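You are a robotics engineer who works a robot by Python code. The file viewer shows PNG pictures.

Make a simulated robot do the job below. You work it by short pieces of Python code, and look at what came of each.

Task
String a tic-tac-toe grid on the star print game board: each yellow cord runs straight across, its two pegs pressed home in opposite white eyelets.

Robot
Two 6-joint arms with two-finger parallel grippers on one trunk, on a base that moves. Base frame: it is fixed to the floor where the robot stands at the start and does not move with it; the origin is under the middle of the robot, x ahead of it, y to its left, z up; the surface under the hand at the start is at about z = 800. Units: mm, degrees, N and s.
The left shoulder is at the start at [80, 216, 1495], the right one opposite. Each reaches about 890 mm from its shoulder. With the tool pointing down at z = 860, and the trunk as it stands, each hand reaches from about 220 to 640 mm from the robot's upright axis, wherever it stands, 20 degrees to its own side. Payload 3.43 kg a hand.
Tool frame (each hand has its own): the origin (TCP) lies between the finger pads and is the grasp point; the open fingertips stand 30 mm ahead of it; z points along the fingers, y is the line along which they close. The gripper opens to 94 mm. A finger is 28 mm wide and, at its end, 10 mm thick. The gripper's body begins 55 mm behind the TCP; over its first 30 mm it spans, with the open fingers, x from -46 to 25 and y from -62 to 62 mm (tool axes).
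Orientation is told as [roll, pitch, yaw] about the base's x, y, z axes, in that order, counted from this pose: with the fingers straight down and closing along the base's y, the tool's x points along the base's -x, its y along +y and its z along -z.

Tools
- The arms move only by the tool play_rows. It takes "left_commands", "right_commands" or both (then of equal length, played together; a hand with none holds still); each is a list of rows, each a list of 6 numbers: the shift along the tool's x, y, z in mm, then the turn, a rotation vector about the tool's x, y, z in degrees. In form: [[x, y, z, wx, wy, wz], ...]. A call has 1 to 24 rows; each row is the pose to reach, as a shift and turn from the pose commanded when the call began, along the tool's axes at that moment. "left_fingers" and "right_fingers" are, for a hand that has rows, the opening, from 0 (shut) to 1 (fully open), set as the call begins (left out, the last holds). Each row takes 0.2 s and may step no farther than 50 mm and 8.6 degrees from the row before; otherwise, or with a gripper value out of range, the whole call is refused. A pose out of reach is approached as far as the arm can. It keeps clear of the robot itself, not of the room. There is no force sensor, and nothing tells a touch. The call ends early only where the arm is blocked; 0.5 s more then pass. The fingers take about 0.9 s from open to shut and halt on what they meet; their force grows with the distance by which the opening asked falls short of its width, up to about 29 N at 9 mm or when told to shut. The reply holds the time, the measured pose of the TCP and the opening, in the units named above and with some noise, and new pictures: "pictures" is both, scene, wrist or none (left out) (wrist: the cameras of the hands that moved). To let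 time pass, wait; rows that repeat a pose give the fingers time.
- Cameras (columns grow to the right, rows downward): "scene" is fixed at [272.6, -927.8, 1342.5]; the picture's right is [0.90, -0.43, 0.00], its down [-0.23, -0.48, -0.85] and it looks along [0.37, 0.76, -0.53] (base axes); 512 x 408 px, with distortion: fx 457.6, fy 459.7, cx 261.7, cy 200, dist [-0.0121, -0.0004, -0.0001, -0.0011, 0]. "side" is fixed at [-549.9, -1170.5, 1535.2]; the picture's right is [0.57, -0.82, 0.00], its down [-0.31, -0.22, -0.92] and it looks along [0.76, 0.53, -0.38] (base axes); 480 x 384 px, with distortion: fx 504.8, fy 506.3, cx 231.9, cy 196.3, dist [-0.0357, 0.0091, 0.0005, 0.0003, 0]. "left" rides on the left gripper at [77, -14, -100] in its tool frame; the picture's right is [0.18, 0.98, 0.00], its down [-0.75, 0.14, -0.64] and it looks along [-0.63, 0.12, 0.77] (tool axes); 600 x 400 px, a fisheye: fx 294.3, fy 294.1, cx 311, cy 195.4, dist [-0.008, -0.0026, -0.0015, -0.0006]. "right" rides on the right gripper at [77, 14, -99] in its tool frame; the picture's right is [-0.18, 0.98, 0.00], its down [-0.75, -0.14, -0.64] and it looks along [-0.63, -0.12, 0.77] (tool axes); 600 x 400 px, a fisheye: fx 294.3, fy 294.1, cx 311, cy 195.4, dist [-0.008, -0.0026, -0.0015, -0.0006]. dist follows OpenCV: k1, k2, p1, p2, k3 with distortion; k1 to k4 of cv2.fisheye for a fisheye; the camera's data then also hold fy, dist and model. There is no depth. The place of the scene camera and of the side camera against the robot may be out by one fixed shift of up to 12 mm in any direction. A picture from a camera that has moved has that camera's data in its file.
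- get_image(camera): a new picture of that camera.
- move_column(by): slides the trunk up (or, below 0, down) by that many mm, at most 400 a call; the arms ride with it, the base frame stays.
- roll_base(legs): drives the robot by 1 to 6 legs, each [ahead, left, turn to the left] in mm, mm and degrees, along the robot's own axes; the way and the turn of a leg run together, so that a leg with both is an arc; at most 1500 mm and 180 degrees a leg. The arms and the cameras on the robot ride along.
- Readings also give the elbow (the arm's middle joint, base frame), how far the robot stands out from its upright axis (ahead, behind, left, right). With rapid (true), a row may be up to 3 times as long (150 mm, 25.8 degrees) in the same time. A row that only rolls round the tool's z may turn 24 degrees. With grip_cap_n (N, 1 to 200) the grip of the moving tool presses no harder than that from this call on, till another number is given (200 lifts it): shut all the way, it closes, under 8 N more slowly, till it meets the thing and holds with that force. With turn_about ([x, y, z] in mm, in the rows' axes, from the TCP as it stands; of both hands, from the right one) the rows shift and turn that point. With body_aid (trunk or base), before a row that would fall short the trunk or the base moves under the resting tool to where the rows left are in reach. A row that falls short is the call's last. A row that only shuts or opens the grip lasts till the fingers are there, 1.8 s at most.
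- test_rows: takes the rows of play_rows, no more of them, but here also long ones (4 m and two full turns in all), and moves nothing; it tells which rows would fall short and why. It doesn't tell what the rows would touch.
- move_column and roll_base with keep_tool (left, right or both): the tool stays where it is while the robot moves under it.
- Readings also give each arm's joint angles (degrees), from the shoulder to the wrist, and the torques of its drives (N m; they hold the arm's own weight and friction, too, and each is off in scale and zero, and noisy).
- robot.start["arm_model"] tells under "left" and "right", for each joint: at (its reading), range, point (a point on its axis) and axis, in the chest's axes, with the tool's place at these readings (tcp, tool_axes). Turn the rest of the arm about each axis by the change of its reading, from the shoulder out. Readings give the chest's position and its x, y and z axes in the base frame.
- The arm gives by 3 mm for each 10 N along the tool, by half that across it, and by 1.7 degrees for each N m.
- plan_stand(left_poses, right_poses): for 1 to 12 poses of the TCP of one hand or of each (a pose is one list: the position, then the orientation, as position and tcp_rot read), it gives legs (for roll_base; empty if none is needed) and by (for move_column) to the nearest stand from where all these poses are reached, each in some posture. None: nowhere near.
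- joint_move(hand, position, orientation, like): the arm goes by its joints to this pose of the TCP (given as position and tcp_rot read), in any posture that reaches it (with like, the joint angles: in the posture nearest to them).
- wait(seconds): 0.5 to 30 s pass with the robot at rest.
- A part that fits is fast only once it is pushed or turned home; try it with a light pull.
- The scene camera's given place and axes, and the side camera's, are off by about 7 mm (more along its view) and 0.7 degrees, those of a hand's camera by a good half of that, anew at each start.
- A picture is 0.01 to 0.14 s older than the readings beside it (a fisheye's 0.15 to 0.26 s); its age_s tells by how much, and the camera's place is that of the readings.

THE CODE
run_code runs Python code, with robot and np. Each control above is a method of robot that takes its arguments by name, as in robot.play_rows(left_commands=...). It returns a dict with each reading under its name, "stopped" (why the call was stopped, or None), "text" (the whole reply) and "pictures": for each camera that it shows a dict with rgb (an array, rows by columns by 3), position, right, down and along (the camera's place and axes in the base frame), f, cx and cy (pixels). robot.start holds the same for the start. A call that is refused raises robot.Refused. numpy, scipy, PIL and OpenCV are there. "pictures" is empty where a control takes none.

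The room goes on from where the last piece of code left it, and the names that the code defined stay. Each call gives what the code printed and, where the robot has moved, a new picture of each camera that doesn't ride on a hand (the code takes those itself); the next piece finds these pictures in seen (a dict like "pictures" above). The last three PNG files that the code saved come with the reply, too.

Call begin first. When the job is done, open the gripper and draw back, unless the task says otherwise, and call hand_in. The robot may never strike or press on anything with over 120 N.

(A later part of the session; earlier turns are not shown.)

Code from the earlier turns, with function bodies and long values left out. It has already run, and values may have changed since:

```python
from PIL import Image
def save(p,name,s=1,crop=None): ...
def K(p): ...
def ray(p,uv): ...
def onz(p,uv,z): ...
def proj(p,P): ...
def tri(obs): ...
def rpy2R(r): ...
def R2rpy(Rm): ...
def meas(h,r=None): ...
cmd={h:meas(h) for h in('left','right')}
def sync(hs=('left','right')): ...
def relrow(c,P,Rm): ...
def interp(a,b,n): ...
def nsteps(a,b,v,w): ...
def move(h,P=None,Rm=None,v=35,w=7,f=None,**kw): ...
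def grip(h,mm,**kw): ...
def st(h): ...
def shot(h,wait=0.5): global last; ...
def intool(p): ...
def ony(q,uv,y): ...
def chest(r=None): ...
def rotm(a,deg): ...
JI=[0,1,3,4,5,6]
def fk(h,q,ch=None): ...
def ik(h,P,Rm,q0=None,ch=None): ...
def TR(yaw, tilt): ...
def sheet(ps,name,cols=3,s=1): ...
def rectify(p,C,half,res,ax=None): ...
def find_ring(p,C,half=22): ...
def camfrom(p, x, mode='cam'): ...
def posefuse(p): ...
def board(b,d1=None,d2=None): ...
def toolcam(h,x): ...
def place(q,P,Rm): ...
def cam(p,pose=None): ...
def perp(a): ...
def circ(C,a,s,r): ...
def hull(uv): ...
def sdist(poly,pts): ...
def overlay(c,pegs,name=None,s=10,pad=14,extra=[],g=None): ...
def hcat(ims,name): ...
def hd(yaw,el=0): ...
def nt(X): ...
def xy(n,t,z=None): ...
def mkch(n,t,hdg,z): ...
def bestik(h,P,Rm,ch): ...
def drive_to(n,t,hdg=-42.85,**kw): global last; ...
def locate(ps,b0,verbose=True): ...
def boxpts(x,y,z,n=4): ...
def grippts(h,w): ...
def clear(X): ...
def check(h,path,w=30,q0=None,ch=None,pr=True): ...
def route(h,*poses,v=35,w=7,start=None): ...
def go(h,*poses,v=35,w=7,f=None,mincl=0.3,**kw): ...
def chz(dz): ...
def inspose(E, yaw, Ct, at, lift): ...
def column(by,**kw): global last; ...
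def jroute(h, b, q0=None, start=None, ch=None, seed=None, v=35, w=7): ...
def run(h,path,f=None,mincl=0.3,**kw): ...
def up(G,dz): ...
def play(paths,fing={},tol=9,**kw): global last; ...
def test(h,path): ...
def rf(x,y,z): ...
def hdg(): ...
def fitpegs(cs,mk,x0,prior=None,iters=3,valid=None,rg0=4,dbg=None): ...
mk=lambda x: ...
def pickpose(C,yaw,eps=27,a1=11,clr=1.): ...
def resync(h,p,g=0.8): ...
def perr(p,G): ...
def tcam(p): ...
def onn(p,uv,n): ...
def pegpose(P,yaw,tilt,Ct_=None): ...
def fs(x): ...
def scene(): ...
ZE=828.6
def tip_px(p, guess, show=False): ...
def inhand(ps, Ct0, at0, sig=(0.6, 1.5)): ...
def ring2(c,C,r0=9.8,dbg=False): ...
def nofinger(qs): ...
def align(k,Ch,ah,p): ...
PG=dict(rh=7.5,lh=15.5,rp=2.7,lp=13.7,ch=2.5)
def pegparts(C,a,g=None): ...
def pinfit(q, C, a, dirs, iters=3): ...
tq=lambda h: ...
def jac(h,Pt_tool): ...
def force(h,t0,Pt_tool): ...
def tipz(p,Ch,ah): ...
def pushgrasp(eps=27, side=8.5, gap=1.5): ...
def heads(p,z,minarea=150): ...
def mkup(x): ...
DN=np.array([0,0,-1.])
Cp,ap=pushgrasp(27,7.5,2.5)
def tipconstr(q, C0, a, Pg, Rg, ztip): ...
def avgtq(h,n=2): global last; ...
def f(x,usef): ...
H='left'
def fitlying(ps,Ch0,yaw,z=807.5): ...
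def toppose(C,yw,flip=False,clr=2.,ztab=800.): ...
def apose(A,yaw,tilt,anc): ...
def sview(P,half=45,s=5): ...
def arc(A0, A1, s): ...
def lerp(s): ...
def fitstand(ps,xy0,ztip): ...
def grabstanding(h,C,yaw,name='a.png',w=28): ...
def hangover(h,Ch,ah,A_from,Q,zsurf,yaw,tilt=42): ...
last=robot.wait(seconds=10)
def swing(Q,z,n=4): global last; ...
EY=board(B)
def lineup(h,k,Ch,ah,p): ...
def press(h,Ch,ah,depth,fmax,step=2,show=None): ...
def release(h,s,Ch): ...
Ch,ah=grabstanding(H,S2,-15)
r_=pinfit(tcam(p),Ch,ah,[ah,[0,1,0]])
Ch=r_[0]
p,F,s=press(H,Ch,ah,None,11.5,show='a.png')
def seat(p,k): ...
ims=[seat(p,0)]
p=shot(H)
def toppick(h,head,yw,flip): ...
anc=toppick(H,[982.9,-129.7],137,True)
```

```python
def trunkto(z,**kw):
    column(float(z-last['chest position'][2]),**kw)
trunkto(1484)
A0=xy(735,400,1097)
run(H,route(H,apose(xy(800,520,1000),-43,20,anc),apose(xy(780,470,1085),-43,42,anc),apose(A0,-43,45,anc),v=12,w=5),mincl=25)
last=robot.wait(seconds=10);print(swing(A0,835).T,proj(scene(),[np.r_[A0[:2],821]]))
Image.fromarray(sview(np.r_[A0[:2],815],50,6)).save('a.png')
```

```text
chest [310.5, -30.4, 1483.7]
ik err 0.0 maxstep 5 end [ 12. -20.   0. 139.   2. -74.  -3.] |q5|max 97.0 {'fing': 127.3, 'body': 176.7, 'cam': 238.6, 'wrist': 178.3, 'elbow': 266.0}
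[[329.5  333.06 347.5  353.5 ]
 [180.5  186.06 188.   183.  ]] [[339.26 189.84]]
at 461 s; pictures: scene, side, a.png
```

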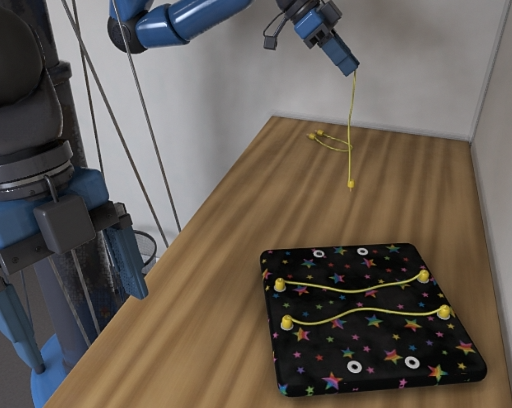

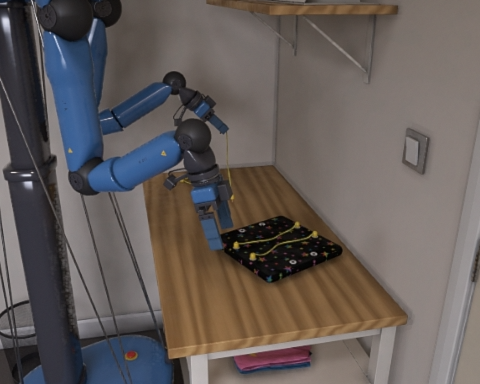

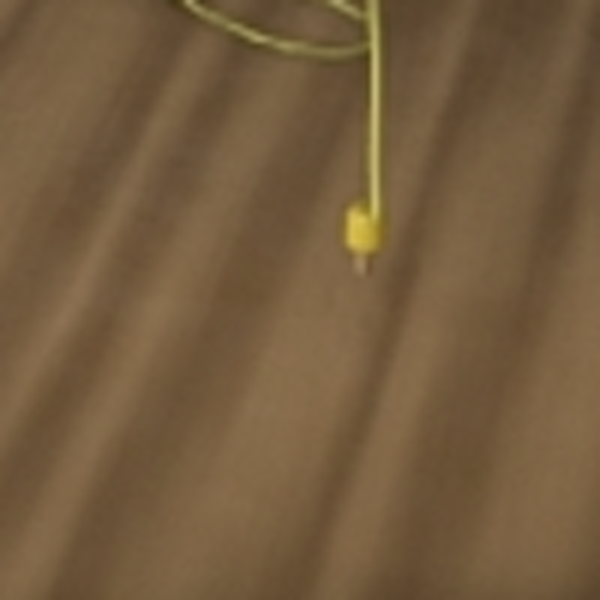

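```python
last=robot.wait(seconds=25);print(swing(A0,835).T)
Image.fromarray(sview(np.r_[A0[:2],835],30,10)).save('a.png')
```

```text
[[342.5 342.5 342.5 342.5]
 [182.  182.5 182.  182. ]]
at 492 s; pictures: scene, side, a.png
```

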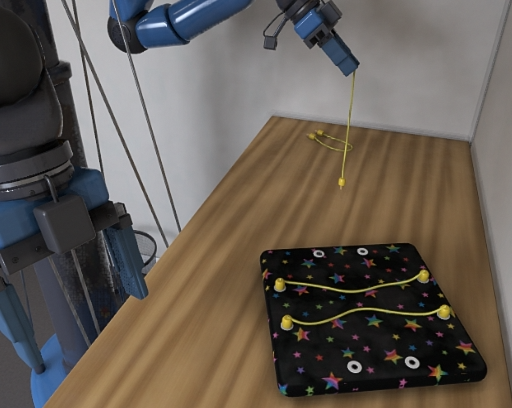

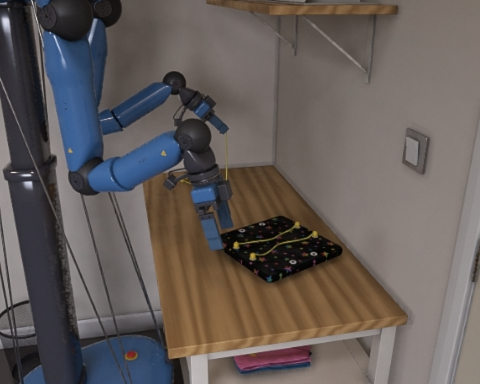

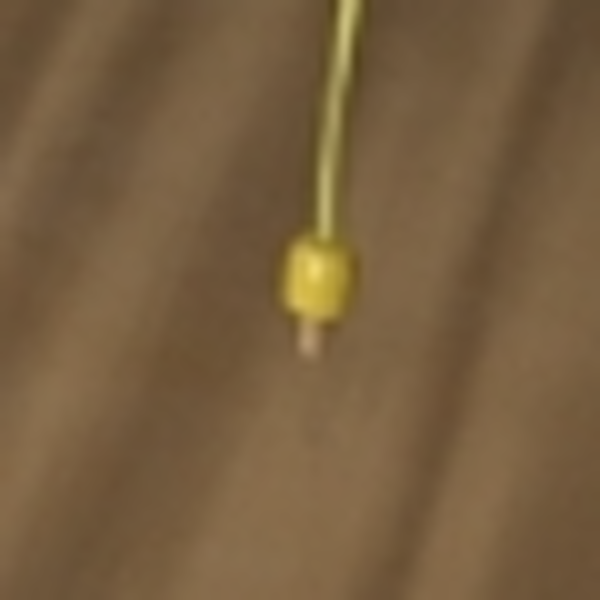

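```python
def standandlay(h,A0,anc,drop):
    base=np.r_[A0[:2],815];ims=[]
    A0b=A0-[0,0,drop];move(h,*apose(A0b,-43,45,anc),v=2);ims.append(sview(base,35))
    A1=xy(860,375,830)
    lerp=lambda s:A0b+np.r_[(A1-A0b)[:2]*min(1,s*1.5)**.9,(A1-A0b)[2]*s]
    run(h,route(h,*[apose(lerp(s),-43,45*(1-s),anc) for s in(.15,.3,.45)],apose(xy(875,372,940),-43,18,anc),v=6,w=3));ims.append(sview(base,35))
    trunkto(1417,keep_tool=h)
    Gd=(xy(905,368,833),TR(-43,0))
    run(h,route(h,(xy(895,370,905),TR(-43,8)),up(Gd,8),v=6,w=3));p=shot(h);resync(h,p,.7)
    move(h,*Gd,v=3);grip(h,26);move(h,*up(Gd,60),v=10);ims.append(sview(base,35))
    run(h,route(h,(np.r_[A0[:2],915],TR(-110,10)),v=30),f=30,mincl=25);pA=shot(h);resync(h,pA,.5)
    run(h,route(h,(np.r_[A0[:2]-hd(-43)[:2]*20,895],TR(-43,20)),v=30),mincl=25);pB=shot(h);resync(h,pB,.5)
    print(heads(pA,821),heads(pB,821));hcat(ims,'a.png');sheet([pA,pB],'b.png',2,1.4);return pA,pB
pA,pB=standandlay(H,A0,anc,30)
```

```text
ik err 0.0 maxstep 2 end [  7.  13.   0.  87.  -1. -82.   2.] |q5|max 82.0 {'fing': 128.0, 'body': 143.5, 'cam': 213.0, 'wrist': 171.6, 'elbow': 265.0}
chest [310.4, -30.4, 1418.7]
ik err 0.0 maxstep 4 end [  7.  35.   0.  43.   0. -79.   2.] |q5|max 93.0 {'fing': 11.0, 'body': 75.1, 'cam': 125.4, 'wrist': 68.4, 'elbow': 213.3}
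ik err 0.0 maxstep 8 end [  16.    2.    0.  106.   10. -105.  -71.] |q5|max 105.0 {'fing': 64.7, 'body': 86.5, 'cam': 178.3, 'wrist': 89.0, 'elbow': 200.3}
ik err 0.0 maxstep 8 end [ 11. -11.   0. 114.   1. -83.  -2.] |q5|max 104.0 {'fing': 62.0, 'body': 138.1, 'cam': 143.1, 'wrist': 190.3, 'elbow': 349.3}
[(array([ 828.22, -212.33,  821.  ]), np.int32(416))] [(array([ 819.47, -212.38,  821.  ]), np.int32(339))]
at 522 s; pictures: scene, side, a.png, b.png
```

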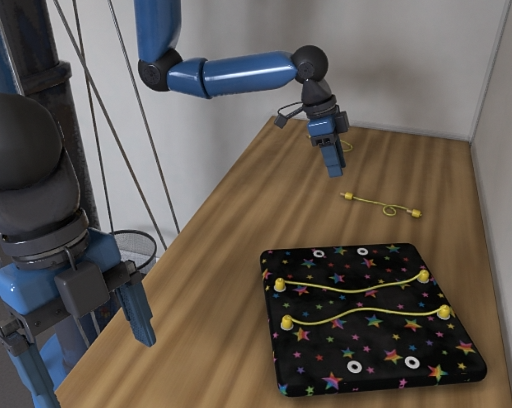

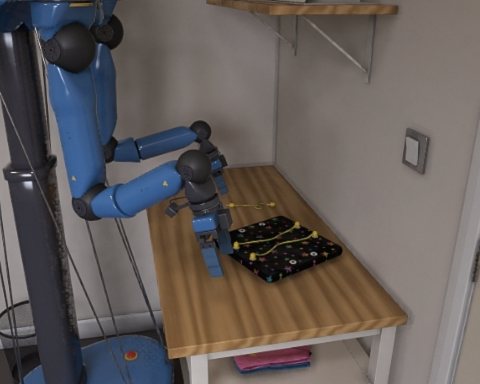

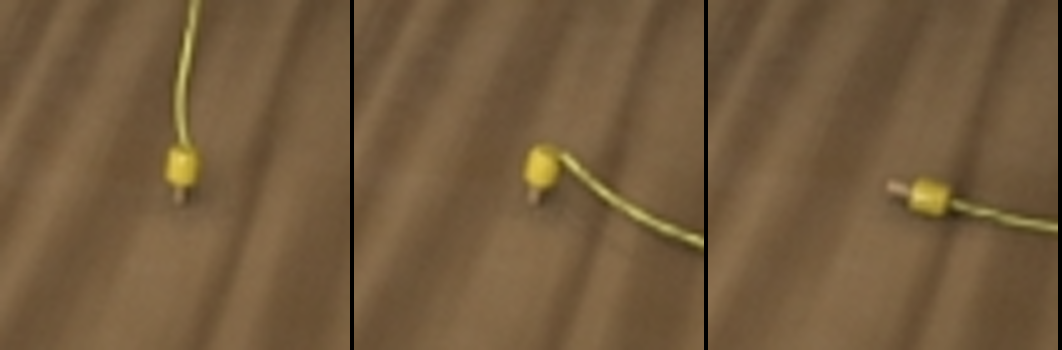

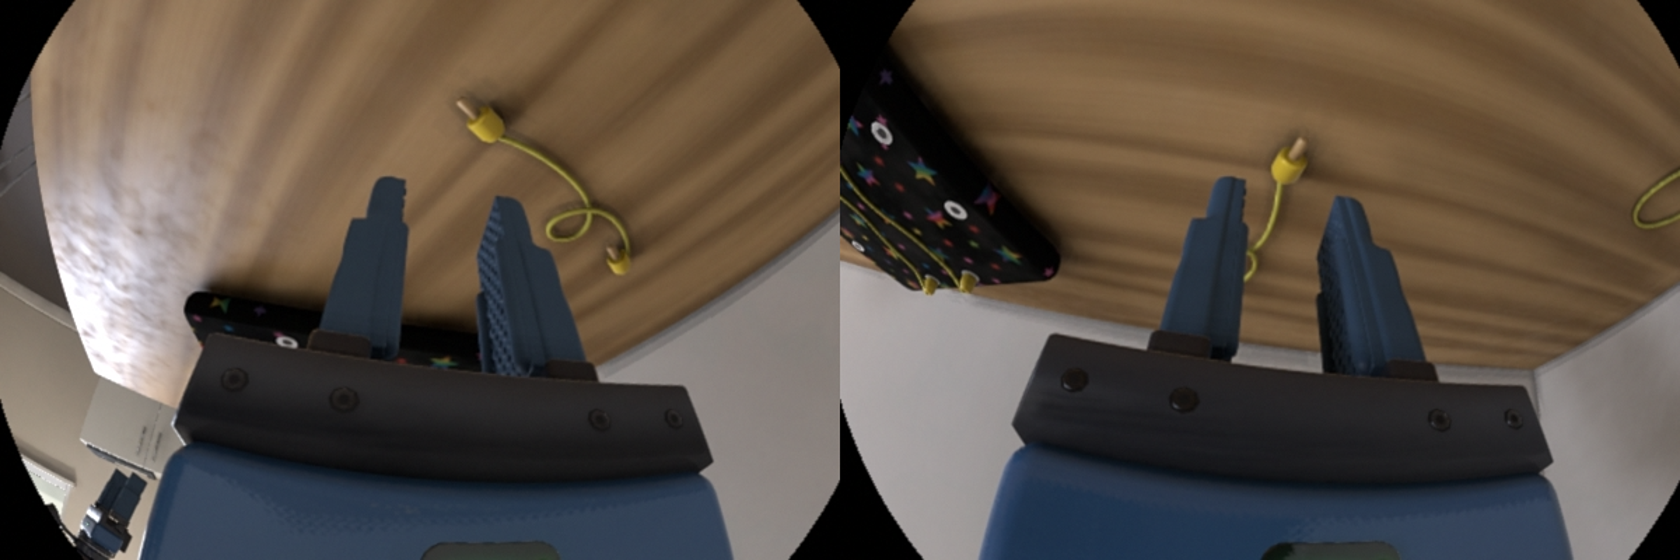

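```python
print(heads(pA,807.5),heads(pB,807.5))
for n,t in[(720,440),(760,440),(760,480),(800,460)]:
    o=[]
    for g in(5,20,35,-90,-105):
        G,_,_=pickpose(xy(n,t,807.5),g,a1=10.5);q,e=ik(H,*G,[-20,10,0,70,55,-90,-70] if g>0 or g==5 else [30,10,0,70,-55,-90,70]);q2,e2=ik(H,*up(G,40),q);o.append('%d: e%.0f/%.0f %s'%(g,e,e2,q.round().astype(int)[JI]))
    print(n,t,o)
```

```text
[(array([ 828.46, -219.99,  807.5 ]), np.int32(416))] [(array([ 830.43, -220.15,  807.5 ]), np.int32(339))]
720 440 ['5: e0/0 [-17 -13  85 -68 -68 -80]', '20: e0/0 [-19  -5  77 -64 -82 -74]', '35: e0/0 [-17   4  67 -60 -93 -67]', '-90: e0/0 [ 53  -5  77  64 -83  74]', '-105: e0/0 [ 52   4  67  60 -94  66]']
760 440 ['5: e0/0 [-13  -8  80 -68 -65 -82]', '20: e0/0 [-15   1  71 -65 -79 -75]', '35: e0/0 [-15  11  59 -61 -90 -66]', '-90: e0/0 [ 48   0  72  65 -79  75]', '-105: e0/0 [ 48  10  60  61 -90  67]']
760 480 ['5: e0/0 [ -5 -10  82 -69 -58 -85]', '20: e0/0 [ -9  -2  74 -66 -74 -78]', '35: e0/0 [ -9   8  62 -63 -86 -70]', '-90: e0/0 [ 53   5  66  64 -82  72]', '-105: e0/0 [ 52  15  52  59 -92  63]']
800 460 ['5: e0/0 [ -7  -3  75 -69 -59 -84]', '20: e0/0 [-10   6  65 -66 -74 -76]', '35: e0/0 [-10  17  50 -63 -85 -66]', '-90: e0/0 [ 47   8  62  66 -77  74]', '-105: e0/0 [ 46  19  46  62 -87  64]']
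at 522 s; pictures: none, as the robot has not moved
```

```python
C,yw=fitlying([pA,pB],[829.4,-220],128)
anc=toppick(H,(C-hd(yw)*7.7)[:2],yw,True)
trunkto(1490)
A0=xy(735,305,1100)
run(H,route(H,apose(xy(790,385,1000),-48,20,anc),apose(xy(810,370,1090),-50,42,anc),apose(xy(790,350,1110),-50,45,anc),v=8,w=4),mincl=25)
last=robot.wait(seconds=3)
run(H,route(H,apose(A0,-55,45,anc),v=5,w=4),mincl=25)
last=robot.wait(seconds=25);print(swing(A0,835).T,proj(scene(),[np.r_[A0[:2],821]]))
save(scene(),'b.png',4,(260,30,420,260))
```

```text
lying [ 823.82 -212.17  126.44] 1.23 138
ik err 0.0 maxstep 7 end [ 11.   6.   0.  93.   0. -99. -13.] |q5|max 108.0 {'fing': 37.0, 'body': 122.0, 'cam': 151.4, 'wrist': 171.6, 'elbow': 196.8}
lying [ 824.25 -211.84  124.87] 0.9 91
ik err 0.0 maxstep 1 end [ 11.   6.   0.  88.  -0. -94. -14.] |q5|max 98.0 {'fing': 10.0, 'body': 95.0, 'cam': 124.4, 'wrist': 144.6, 'elbow': 331.9}
w 13.8
w 13.8
chest [310.8, -30.6, 1490.4]
ik err 0.0 maxstep 2 end [  5. -10.   0. 132.   2. -78.  -3.] |q5|max 100.0 {'fing': 123.6, 'body': 208.1, 'cam': 235.6, 'wrist': 222.6, 'elbow': 363.3}
ik err 0.0 maxstep 1 end [ -4. -19.   0. 138.  -1. -74.   1.] |q5|max 78.0 {'fing': 233.5, 'body': 264.9, 'cam': 303.4, 'wrist': 327.7, 'elbow': 347.3}
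[[337.94 337.94 337.94 337.89]
 [203.94 203.94 203.94 203.5 ]] [[331.96 212.51]]
at 572 s; pictures: scene, side, a.png, b.png
```

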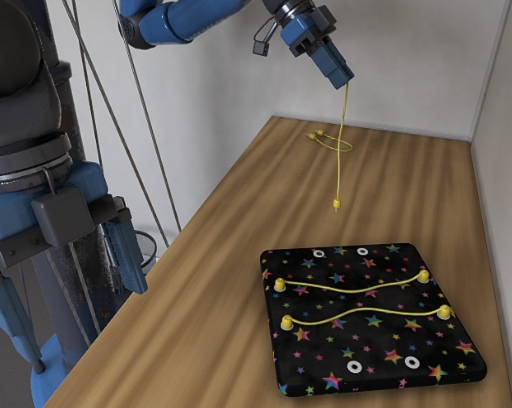

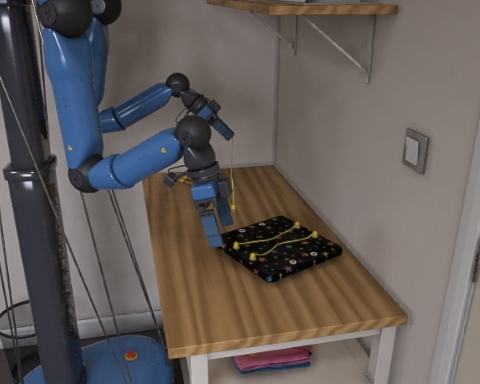

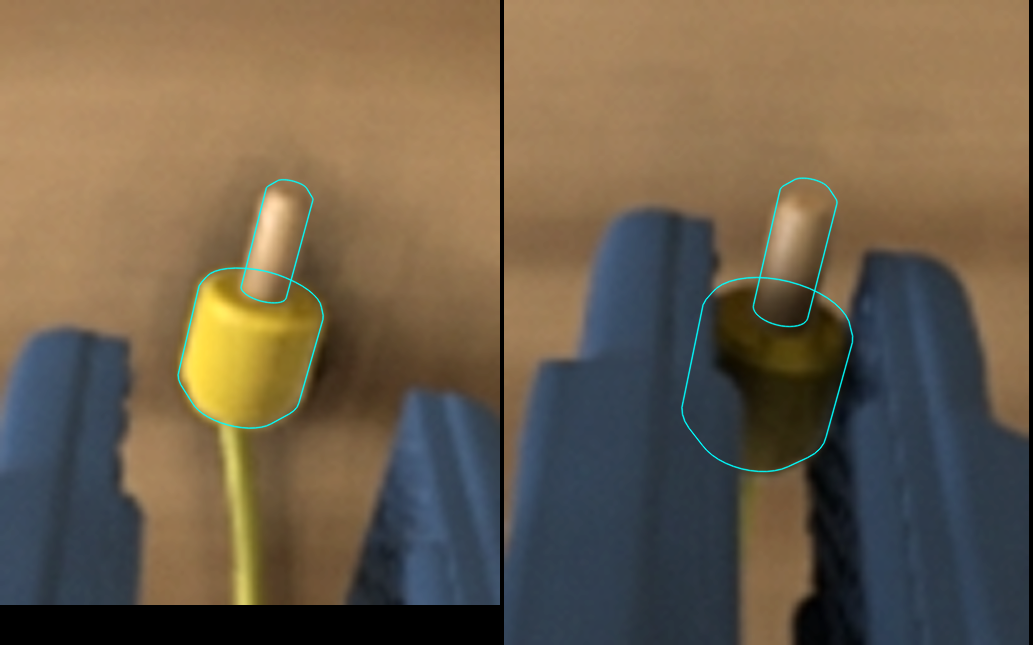

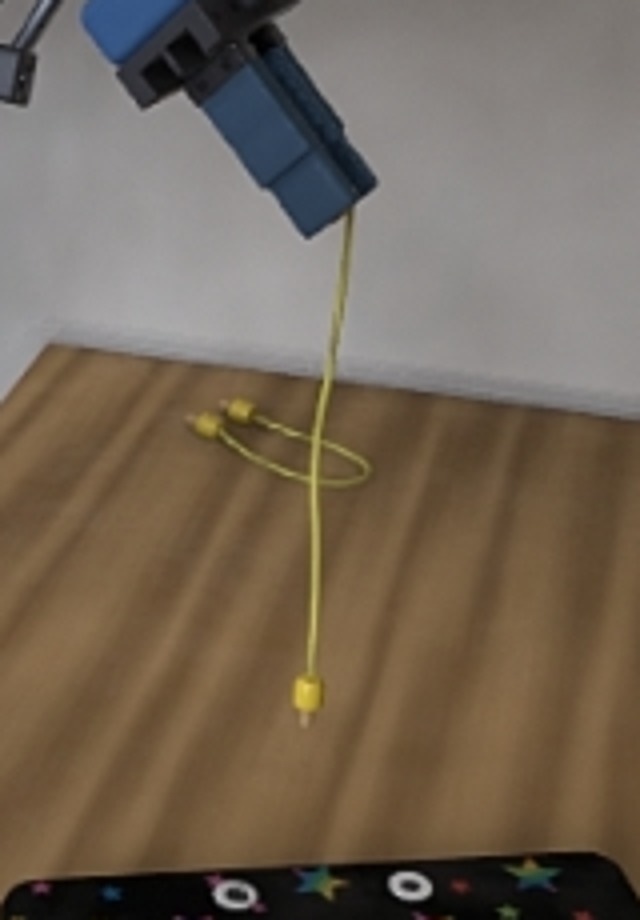

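```python
def standandlay2(h,A0,anc,drop,yaw0,Yxy,dist=190,g=20):
    base=np.r_[Yxy,815];ims=[]
    A0b=A0-[0,0,drop];move(h,*apose(A0b,yaw0,45,anc),v=2);ims.append(sview(base,35))
    W=lambda d,z:np.r_[Yxy+hd(g)[:2]*d,z]
    run(h,route(h,apose(W(40,1035),-75,35,anc),apose(W(90,990),-100,22,anc),apose(W(130,940),-130,10,anc),v=6,w=4));ims.append(sview(base,35))
    trunkto(1417,keep_tool=h)
    Gd=(W(dist+7.5,833),TR(g-180,0))
    run(h,route(h,apose(W(dist-25,880),g-180,0,anc),up(Gd,8),v=6,w=4));p=shot(h);resync(h,p,.7)
    move(h,*Gd,v=3);grip(h,26);move(h,*up(Gd,60),v=10);ims.append(sview(base,35))
    hcat(ims,'a.png');return Gd
Yxy=A0[:2]+hd(-55)[:2]*12
Gd=standandlay2(H,A0,anc,30,-55,Yxy)
run(H,route(H,(np.r_[Yxy,920],TR(-100,10)),v=30),f=30,mincl=25);pA=shot(H);resync(H,pA,.5)
run(H,route(H,(np.r_[Yxy-hd(0)[:2]*20,895],TR(0,20)),v=30),mincl=25);pB=shot(H);resync(H,pB,.5)
print(heads(pA,821),heads(pB,821),Yxy);sheet([pA,pB],'b.png',2,1.4)
```

```text
ik err 0.0 maxstep 4 end [  19.   15.    0.   84.   10. -100.  -95.] |q5|max 101.0 {'fing': 130.8, 'body': 161.1, 'cam': 220.0, 'wrist': 168.8, 'elbow': 270.5}
chest [310.9, -30.5, 1417.2]
ik err 0.1 maxstep 3 end [  20.   22.    0.   67.    0.  -88. -128.] |q5|max 113.0 {'fing': 11.0, 'body': 96.0, 'cam': 125.4, 'wrist': 137.8, 'elbow': 216.6}
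ik err 0.0 maxstep 10 end [   0.    3.    0.  105.    8. -101.  -46.] |q5|max 103.0 {'fing': 65.5, 'body': 133.3, 'cam': 163.0, 'wrist': 146.9, 'elbow': 199.3}
ik err 0.0 maxstep 8 end [-16.  -0.   0. 103. -19. -94.  65.] |q5|max 101.0 {'fing': 62.0, 'body': 114.4, 'cam': 122.8, 'wrist': 178.8, 'elbow': 336.8}
[(array([ 948.84, -206.36,  821.  ]), np.int32(185)), (array([ 748.51, -274.72,  821.  ]), np.int32(419))] [(array([ 746.9 , -276.81,  821.  ]), np.int32(581)), (array([ 784.01, -540.7 ,  821.  ]), np.int32(249))] [ 753.04 -286.06]
at 603 s; pictures: scene, side, a.png, b.png
```

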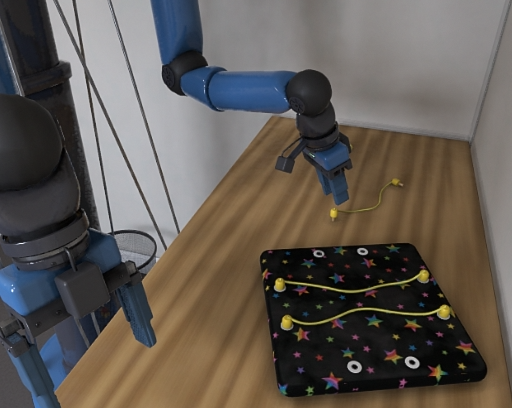

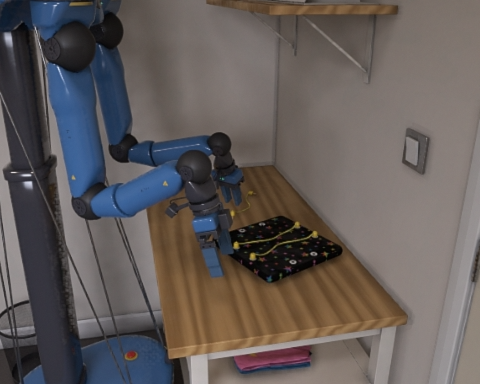

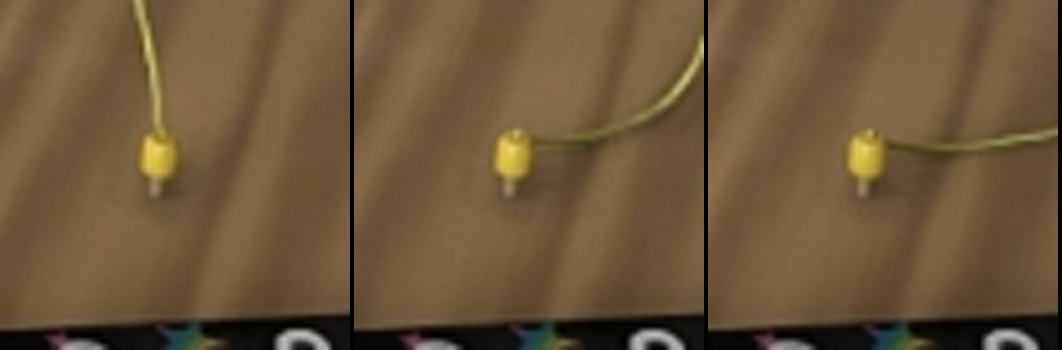

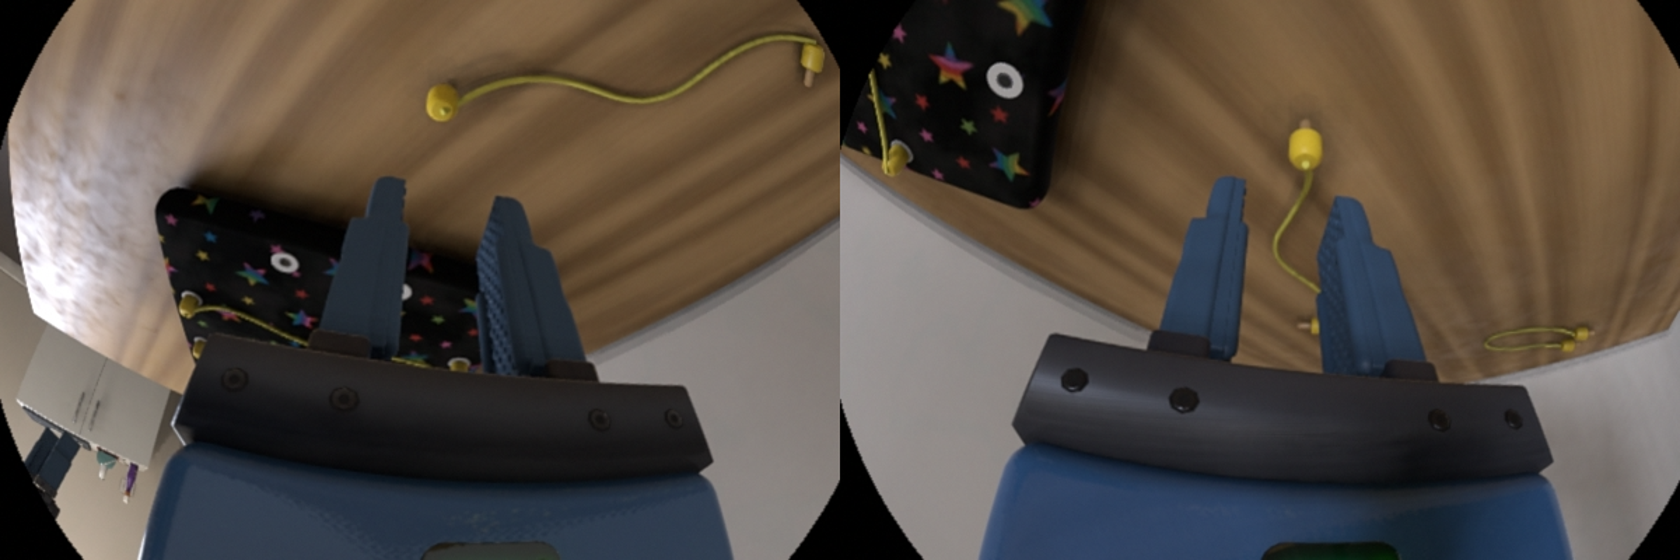

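```python
S2=fitstand([pA,pB],[747.7,-275.8],800.)
Ch,ah=grabstanding(H,S2,8)
for t in(189,100,50):
  for z in(1410,1380):
    ch=mkch(249,t,-52,z);o=[]
    for k,yaw in[(3,-10),(3,-40),(2,-10),(6,-110),(7,-110)]:
        q,e=ik(H,*inspose(EY[k],yaw,Ch,ah,0),[-20,30,0,60,0,-70,0],ch);o.append('%d/%d e%.0f %s'%(k,yaw,e,q.round().astype(int)[JI]))
    print(t,z,o)
```

```text
standing [ 748.83 -276.26] 0.96 162
ik err 0.0 maxstep 4 end [-18.  -1.   0.  99. -26. -92.  76.] |q5|max 94.0 {'fing': 44.2, 'body': 94.3, 'cam': 89.9, 'wrist': 155.3, 'elbow': 343.9}
standing [ 748.2  -275.62] 0.91 109
standing [ 749.61 -276.31] 0.95 127
offset in hand [ 0.46 -0.25 -0.9 ]
width 13.6
(array([ 7.47, -0.42, 35.26]), array([-0.71, -0.42]), np.float64(0.21719911072037407), np.float64(-0.054435282049367914), 67)
189 1410 ['3/-10 e55 [-36  51  18 -28 -58  89]', '3/-40 e24 [-35  50  18 -24 -48  59]', '2/-10 e38 [-44  51  18 -28 -63  96]', '6/-110 e0 [ -6  11  83  22 -78 -54]', '7/-110 e0 [-13   1  95  19 -77 -46]']
189 1380 ['3/-10 e43 [-37  54  18 -28 -62  88]', '3/-40 e12 [-35  53  18 -24 -52  58]', '2/-10 e26 [-44  53  18 -28 -67  95]', '6/-110 e0 [ -6  11  89  21 -83 -52]', '7/-110 e0 [-13   1 101  19 -82 -44]']
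100 1410 ['3/-10 e13 [-31  50  18 -29 -61  85]', '3/-40 e0 [-29  37  41 -20 -59  48]', '2/-10 e0 [-39  42  33 -28 -72  89]', '6/-110 e0 [  7   8  86  24 -83 -65]', '7/-110 e0 [  1  -3  99  23 -82 -59]']
100 1380 ['3/-10 e1 [-31  52  18 -29 -65  84]', '3/-40 e0 [-29  35  51 -19 -66  45]', '2/-10 e0 [-39  39  44 -27 -80  85]', '6/-110 e0 [  7   8  92  24 -88 -63]', '7/-110 e0 [  1  -3 105  23 -87 -57]']
50 1410 ['3/-10 e0 [-28  42  32 -28 -67  79]', '3/-40 e0 [-24  30  55 -17 -63  41]', '2/-10 e0 [-35  31  52 -27 -78  81]', '6/-110 e0 [ 14   9  86  26 -86 -71]', '7/-110 e0 [  9  -3 100  25 -86 -67]']
50 1380 ['3/-10 e0 [-28  39  44 -26 -75  75]', '3/-40 e0 [-24  29  62 -17 -69  39]', '2/-10 e0 [-35  30  60 -26 -84  79]', '6/-110 e0 [ 14   9  91  26 -91 -69]', '7/-110 e0 [  9  -3 105  25 -91 -65]']
at 609 s; pictures: scene, side, a.png
```

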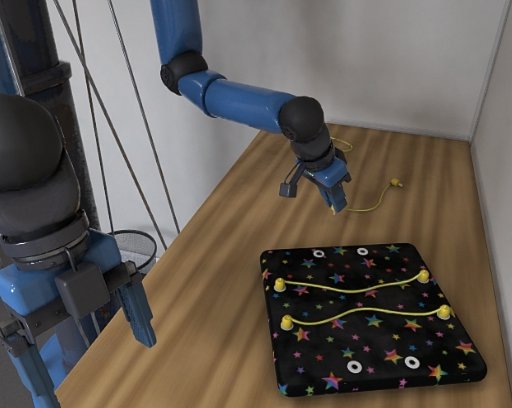

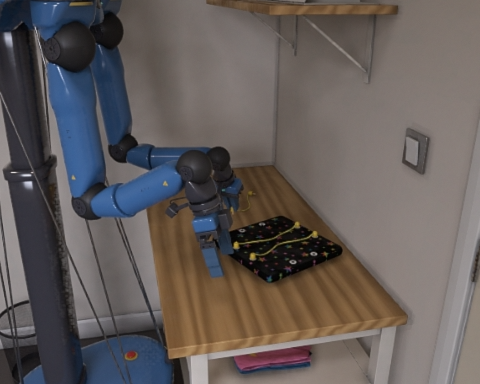

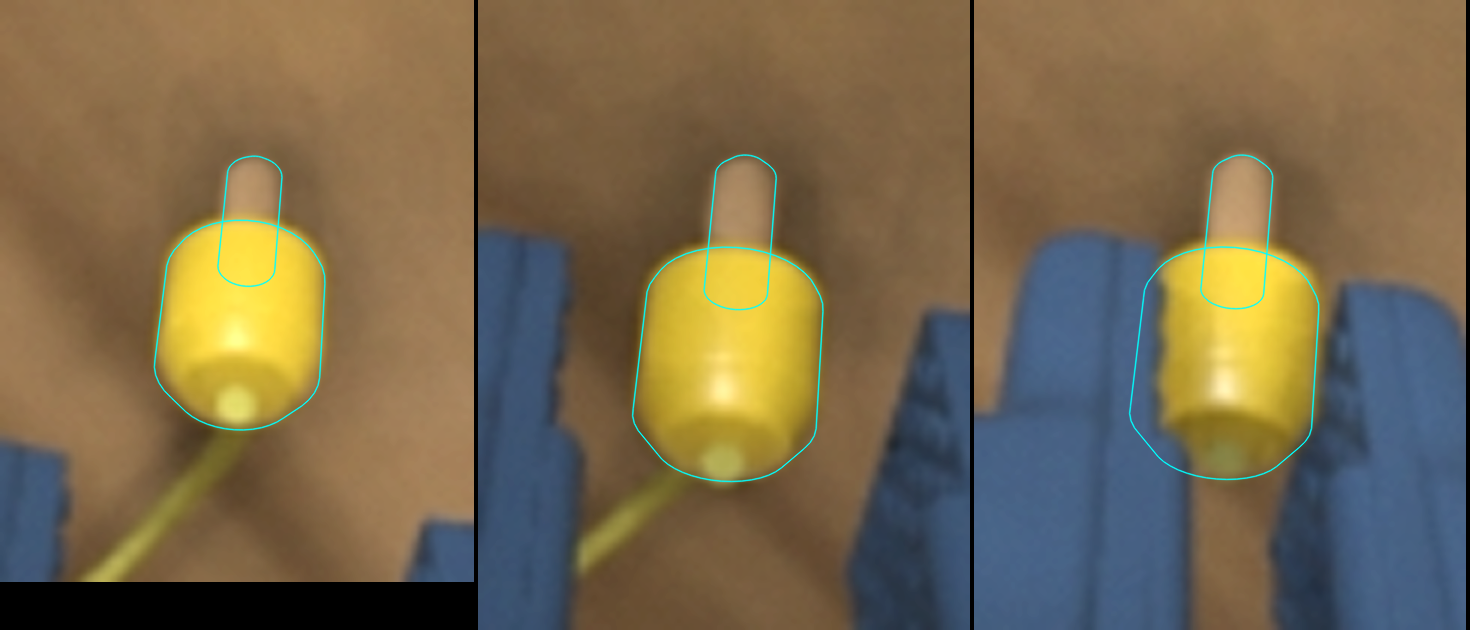

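```python
move(H,cmd[H][0]+[0,0,30],v=10)
drive_to(249,52,-52,keep_tool='left');last=robot.wait(seconds=1.5);sync();st(H)
trunkto(1488)
Q=EY[6]+(EY[3]-EY[6])*(45/240);Qa=Q-hd(-40)*11;print(Q)
anc=Ch-ah*PG['lh']
run(H,route(H,apose(xy(775,370,1020),-15,30,anc),apose(xy(800,410,1100),-25,42,anc),apose(xy(805,415,1135),-30,42,anc),v=8,w=4),mincl=25)
last=robot.wait(seconds=2)
run(H,route(H,apose(np.r_[Qa[:2],1135],-40,42,anc),apose(np.r_[Qa[:2],1122],-40,42,anc),v=7,w=4),mincl=25)
last=robot.wait(seconds=25);print(swing(Q,862).T,proj(scene(),[np.r_[Q[:2],848]]))
Image.fromarray(sview(np.r_[Q[:2],840],70,5)).save('a.png')
```

```text
base None [[248.94  52.     0.  ]] -51.7
left [ 743.  -276.1  892.7] [  0.1 -27.2   8.2] err [0. 0. 0.] [0. 0. 0.] w 13.6 q [  4.6  -6.8   0.  107.3 -22.3 -84.8  54.5] t 615.4
chest [218.5, -130.4, 1487.7]
[ 705.92 -455.49  828.6 ]
ik err 0.0 maxstep 3 end [ 32.   3.   0. 127.   7. -89.  -8.] |q5|max 89.0 {'fing': 136.7, 'body': 184.3, 'cam': 180.4, 'wrist': 243.8, 'elbow': 332.8}
ik err 0.0 maxstep 1 end [-12.   2.   0. 125. -16. -88.  19.] |q5|max 90.0 {'fing': 196.5, 'body': 227.4, 'cam': 309.9, 'wrist': 287.2, 'elbow': 318.6}
[[375.09 375.13 375.13 375.13]
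 [245.49 245.54 245.54 245.54]] [[371.61 258.41]]
at 665 s; pictures: scene, side, a.png
```

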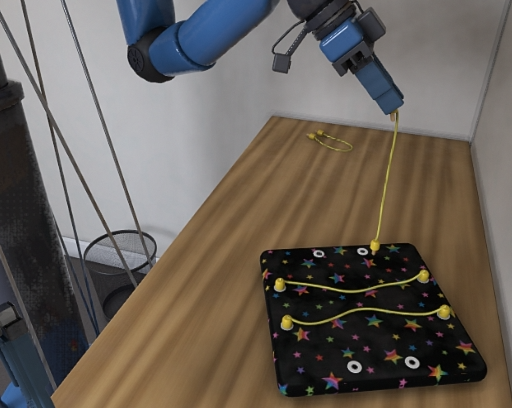

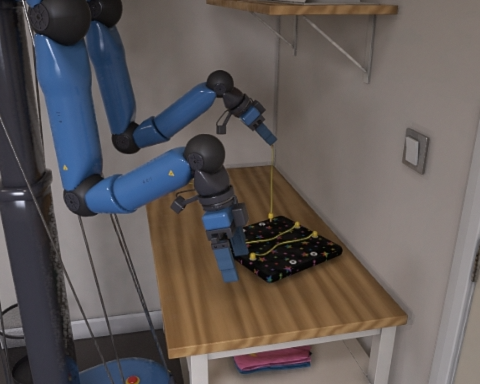

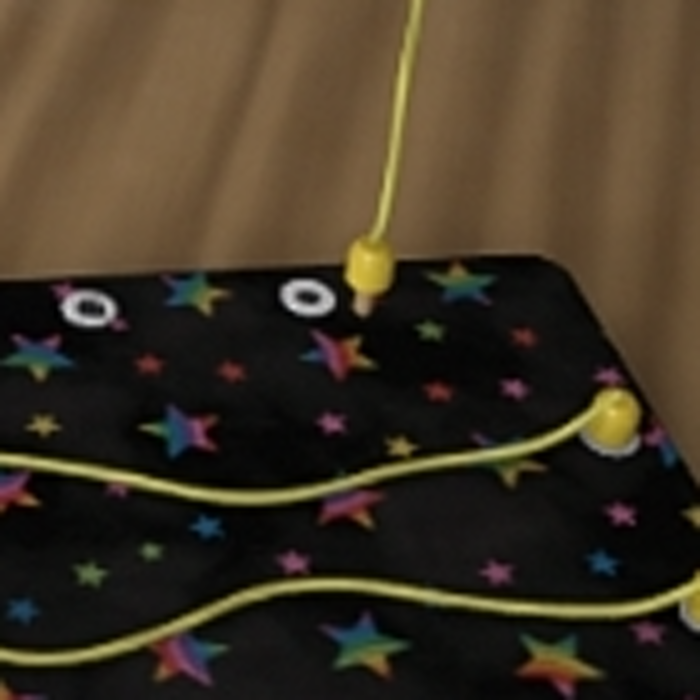

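```python
def drape(h,Q,k,Ch,ah,drop,yawk):
    anc=Ch-ah*PG['lh'];ims=[]
    move(h,cmd[h][0]+[0,0,-drop],v=2);ims.append(sview(np.r_[Q[:2],840],50,4))
    d=EY[k]-Q;d[2]=0;W=lambda f,z:np.r_[(Q+d*f)[:2],z]
    run(h,route(h,apose(W(.2,1055),-40,37,anc),apose(W(.45,1005),-32,31,anc),apose(W(.7,950),-25,27,anc),v=6,w=3));ims.append(sview(np.r_[Q[:2],840],50,4))
    trunkto(1390,keep_tool=h)
    run(h,route(h,apose(W(.9,905),yawk,27,anc),inspose(EY[k],yawk,Ch,ah,PG['lp']+12),v=6,w=3),mincl=8);p=shot(h);resync(h,p,.6);ims.append(sview(np.r_[Q[:2],840],50,4))
    r_=pinfit(tcam(p),Ch,ah,[ah,[0,1,0]]);print(r_);print(align(k,r_[0],ah,p))
    hcat(ims,'a.png');overlay(tcam(p),[(r_[0],ah)],'b.png',pad=30,s=6);save(p,'c.png',1.5);return p,r_[0]
p,Ch=drape(H,Q,3,Ch,ah,32,-20)
```

```text
ik err 0.0 maxstep 2 end [-23.  23.   0.  70. -21. -76.  52.] |q5|max 82.0 {'fing': 108.9, 'body': 125.1, 'cam': 175.5, 'wrist': 181.9, 'elbow': 269.8}
chest [218.8, -130.1, 1392.9]
ik err 0.0 maxstep 2 end [-27.  35.   0.  54. -24. -75.  62.] |q5|max 92.0 {'fing': 28.7, 'body': 97.7, 'cam': 95.3, 'wrist': 150.5, 'elbow': 213.6}
(array([ 7.64, -0.26, 35.61]), array([0.39, 0.15]), np.float64(0.5757815595743293), np.float64(0.4285887996607549), 66)
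ring (array([ 637.68, -637.43,  828.6 ]), np.float64(9.75), np.float64(0.13), 90) tip [ 639.1  -637.85  840.18] axis [-0.   -0.01 -1.  ]
[ -1.41   0.42 -11.58]
at 685 s; pictures: scene, side, a.png, b.png, c.png
```

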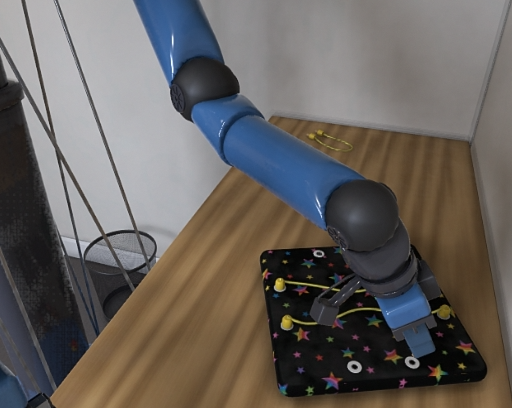

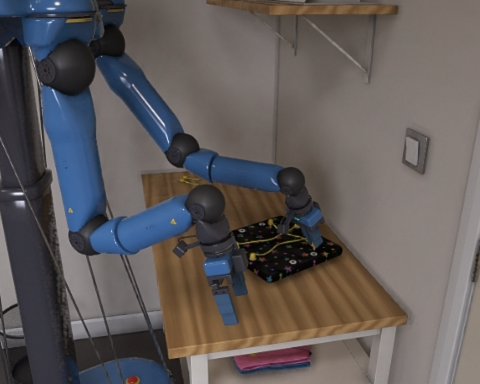

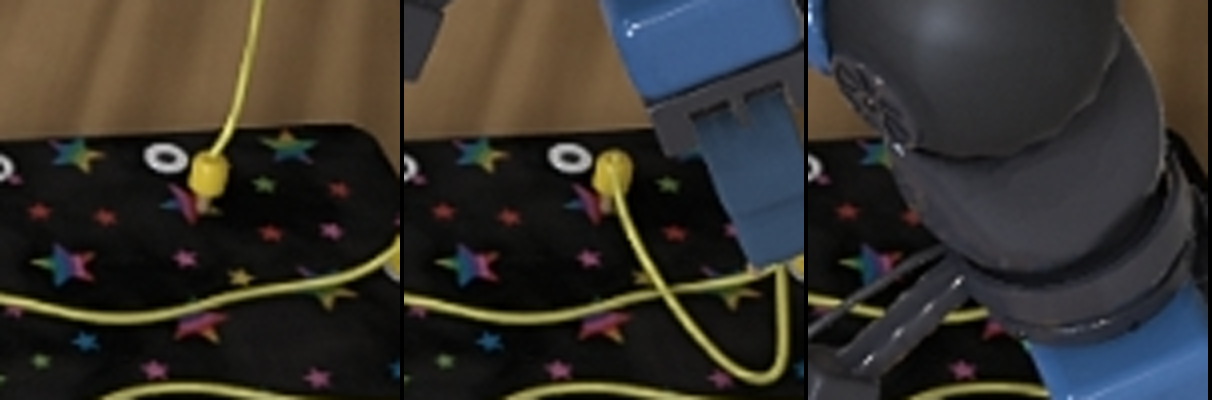

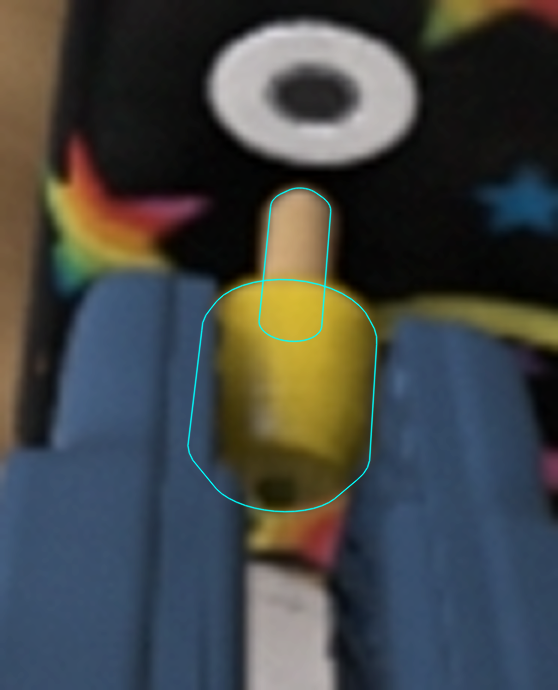

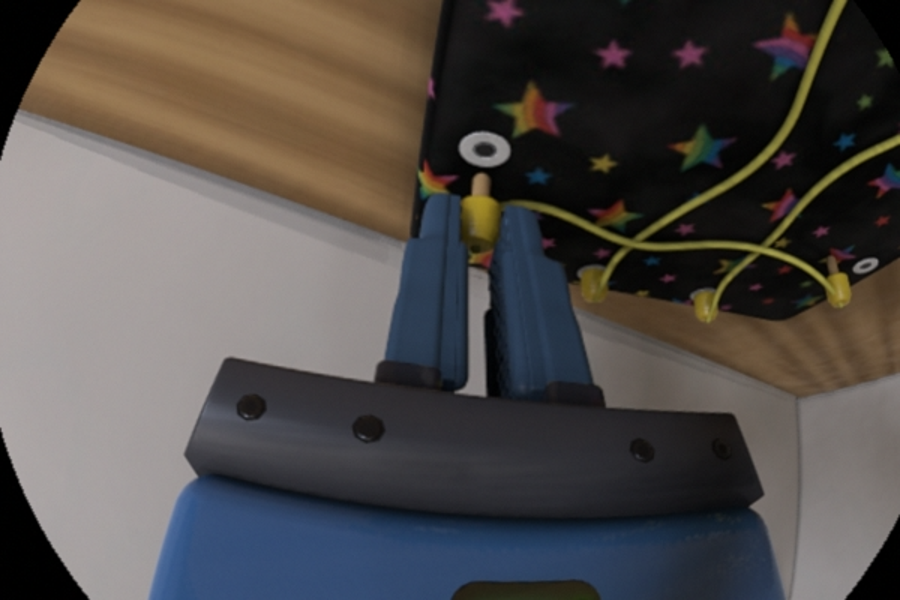

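```python
p=lineup(H,3,Ch,ah,p);p,F,s=press(H,Ch,ah,None,11.5,show='a.png')
```

```text
ring (array([ 637.68, -637.43,  828.6 ]), np.float64(9.75), np.float64(0.13), 90) tip [ 639.1  -637.85  840.18] axis [-0.   -0.01 -1.  ]
ring (array([ 638.16, -637.64,  828.6 ]), np.float64(9.81), np.float64(0.12), 79) tip [ 636.9  -638.12  834.25] axis [-0.   -0.01 -1.  ]
ring (array([ 637.04, -637.57,  828.6 ]), np.float64(9.69), np.float64(0.11), 79) tip [ 638.77 -637.59  830.43] axis [-0.   -0.01 -1.  ]
left over [-1.72  0.03 -1.83]
sh [ 637.2  -637.33  844.03] cmdz 841.8 F [ 0.5 -0.5 -0.8] 13.5
sh [ 637.36 -637.14  840.95] cmdz 839.8 F [-0.3  0.   0.9] 13.5
sh [ 637.22 -636.97  838.53] cmdz 837.8 F [ 1.  -0.7  1.2] 13.5
sh [ 637.7  -638.    837.54] cmdz 835.8 F [0.8 0.2 1.1] 13.5
sh [ 637.06 -637.09  835.52] cmdz 833.8 F [ 1.7 -2.2  1.8] 13.5
sh [ 637.9  -637.37  834.21] cmdz 831.8 F [-0.1 -1.2  2.7] 13.5
sh [ 636.84 -637.1   833.86] cmdz 829.8 F [-0.2 -0.9  5.5] 13.5
sh [ 637.63 -637.73  832.7 ] cmdz 827.8 F [0.9 0.5 7.7] 13.5
sh [ 637.41 -636.76  830.02] cmdz 825.8 F [0.6 0.6 6.3] 13.5
sh [ 637.31 -637.8   828.08] cmdz 823.8 F [ 0.9 -0.   5.8] 13.5
sh [ 637.18 -638.61  827.44] cmdz 821.8 F [ 1.9  0.4 10.1] 13.3
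sh [ 638.3  -637.88  827.89] cmdz 819.8 F [ 1.4  1.6 13.7] 13.3
at 702 s; pictures: scene, side, a.png
```

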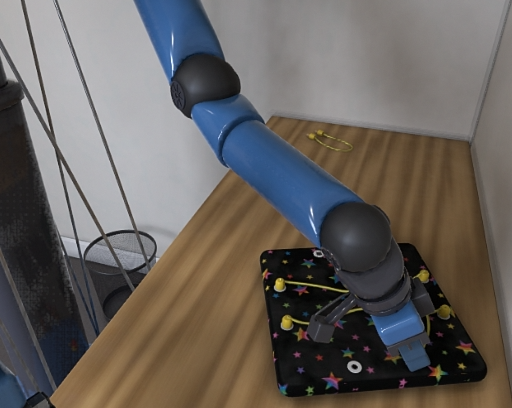

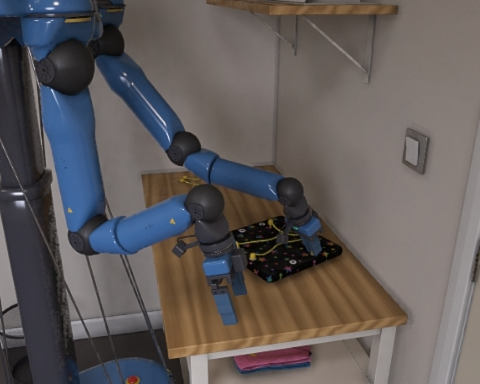

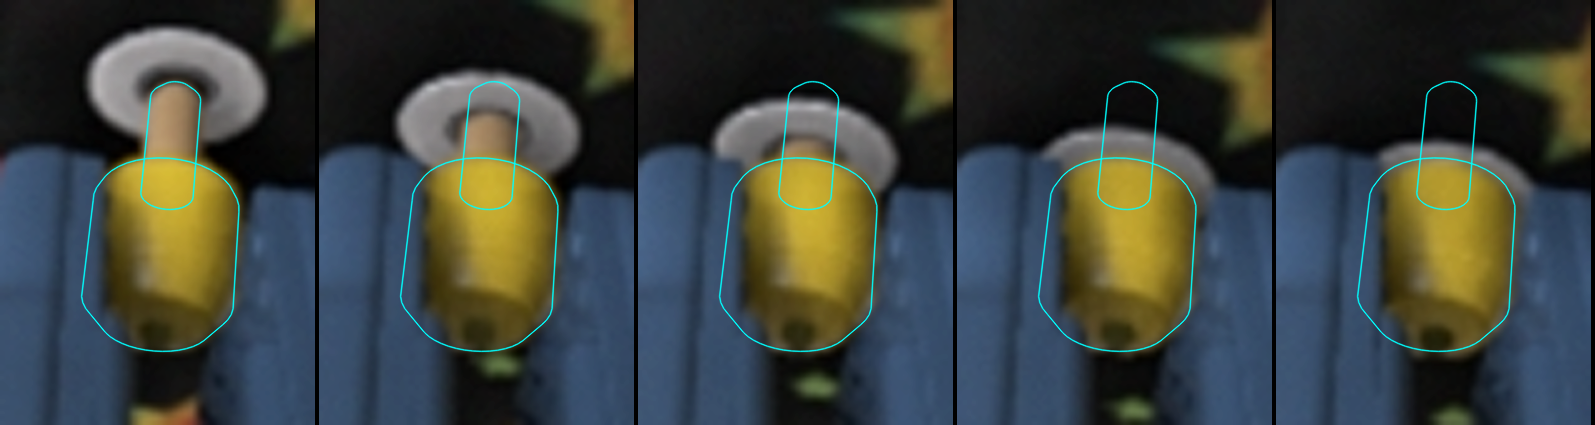

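```python
p=release(H,s,Ch);i1=seat(p,3)
run(H,route(H,up(cmd[H],35),(np.r_[Q[:2]-hd(-30)[:2]*20,930],TR(-30,15)),v=25),f=30,mincl=15);pA=shot(H);resync(H,pA,.5)
run(H,route(H,(np.r_[Q[:2]-hd(-105)[:2]*20,920],TR(-105,20)),v=30),mincl=25);pB=shot(H);resync(H,pB,.5)
print(heads(pA,848),heads(pB,848),Q);sheet([pA,pB],'b.png',2,1.4);Image.fromarray(i1).save('a.png')
```

```text
peg 3 ring [ 638.29 -637.89] 55 height 0.14 1.12 89
ik err 0.0 maxstep 7 end [ -9.  11.   0. 101.  -8. -99.  28.] |q5|max 99.0 {'fing': 47.8, 'body': 99.8, 'cam': 114.4, 'wrist': 158.6, 'elbow': 179.9}
ik err 0.0 maxstep 8 end [  5.  12.   0.  96.  17. -97. -54.] |q5|max 99.0 {'fing': 59.7, 'body': 135.8, 'cam': 152.2, 'wrist': 187.5, 'elbow': 176.5}
[(array([ 634.53, -623.22,  848.  ]), np.int32(270)), (array([ 710.65, -448.29,  848.  ]), np.int32(440)), (array([ 731.03, -579.47,  848.  ]), np.int32(213))] [(array([ 561.16, -421.82,  848.  ]), np.int32(169)), (array([ 712.95, -449.06,  848.  ]), np.int32(699)), (array([ 764.67, -501.47,  848.  ]), np.int32(314))] [ 705.92 -455.49  828.6 ]
at 712 s; pictures: scene, side, b.png, a.png
```

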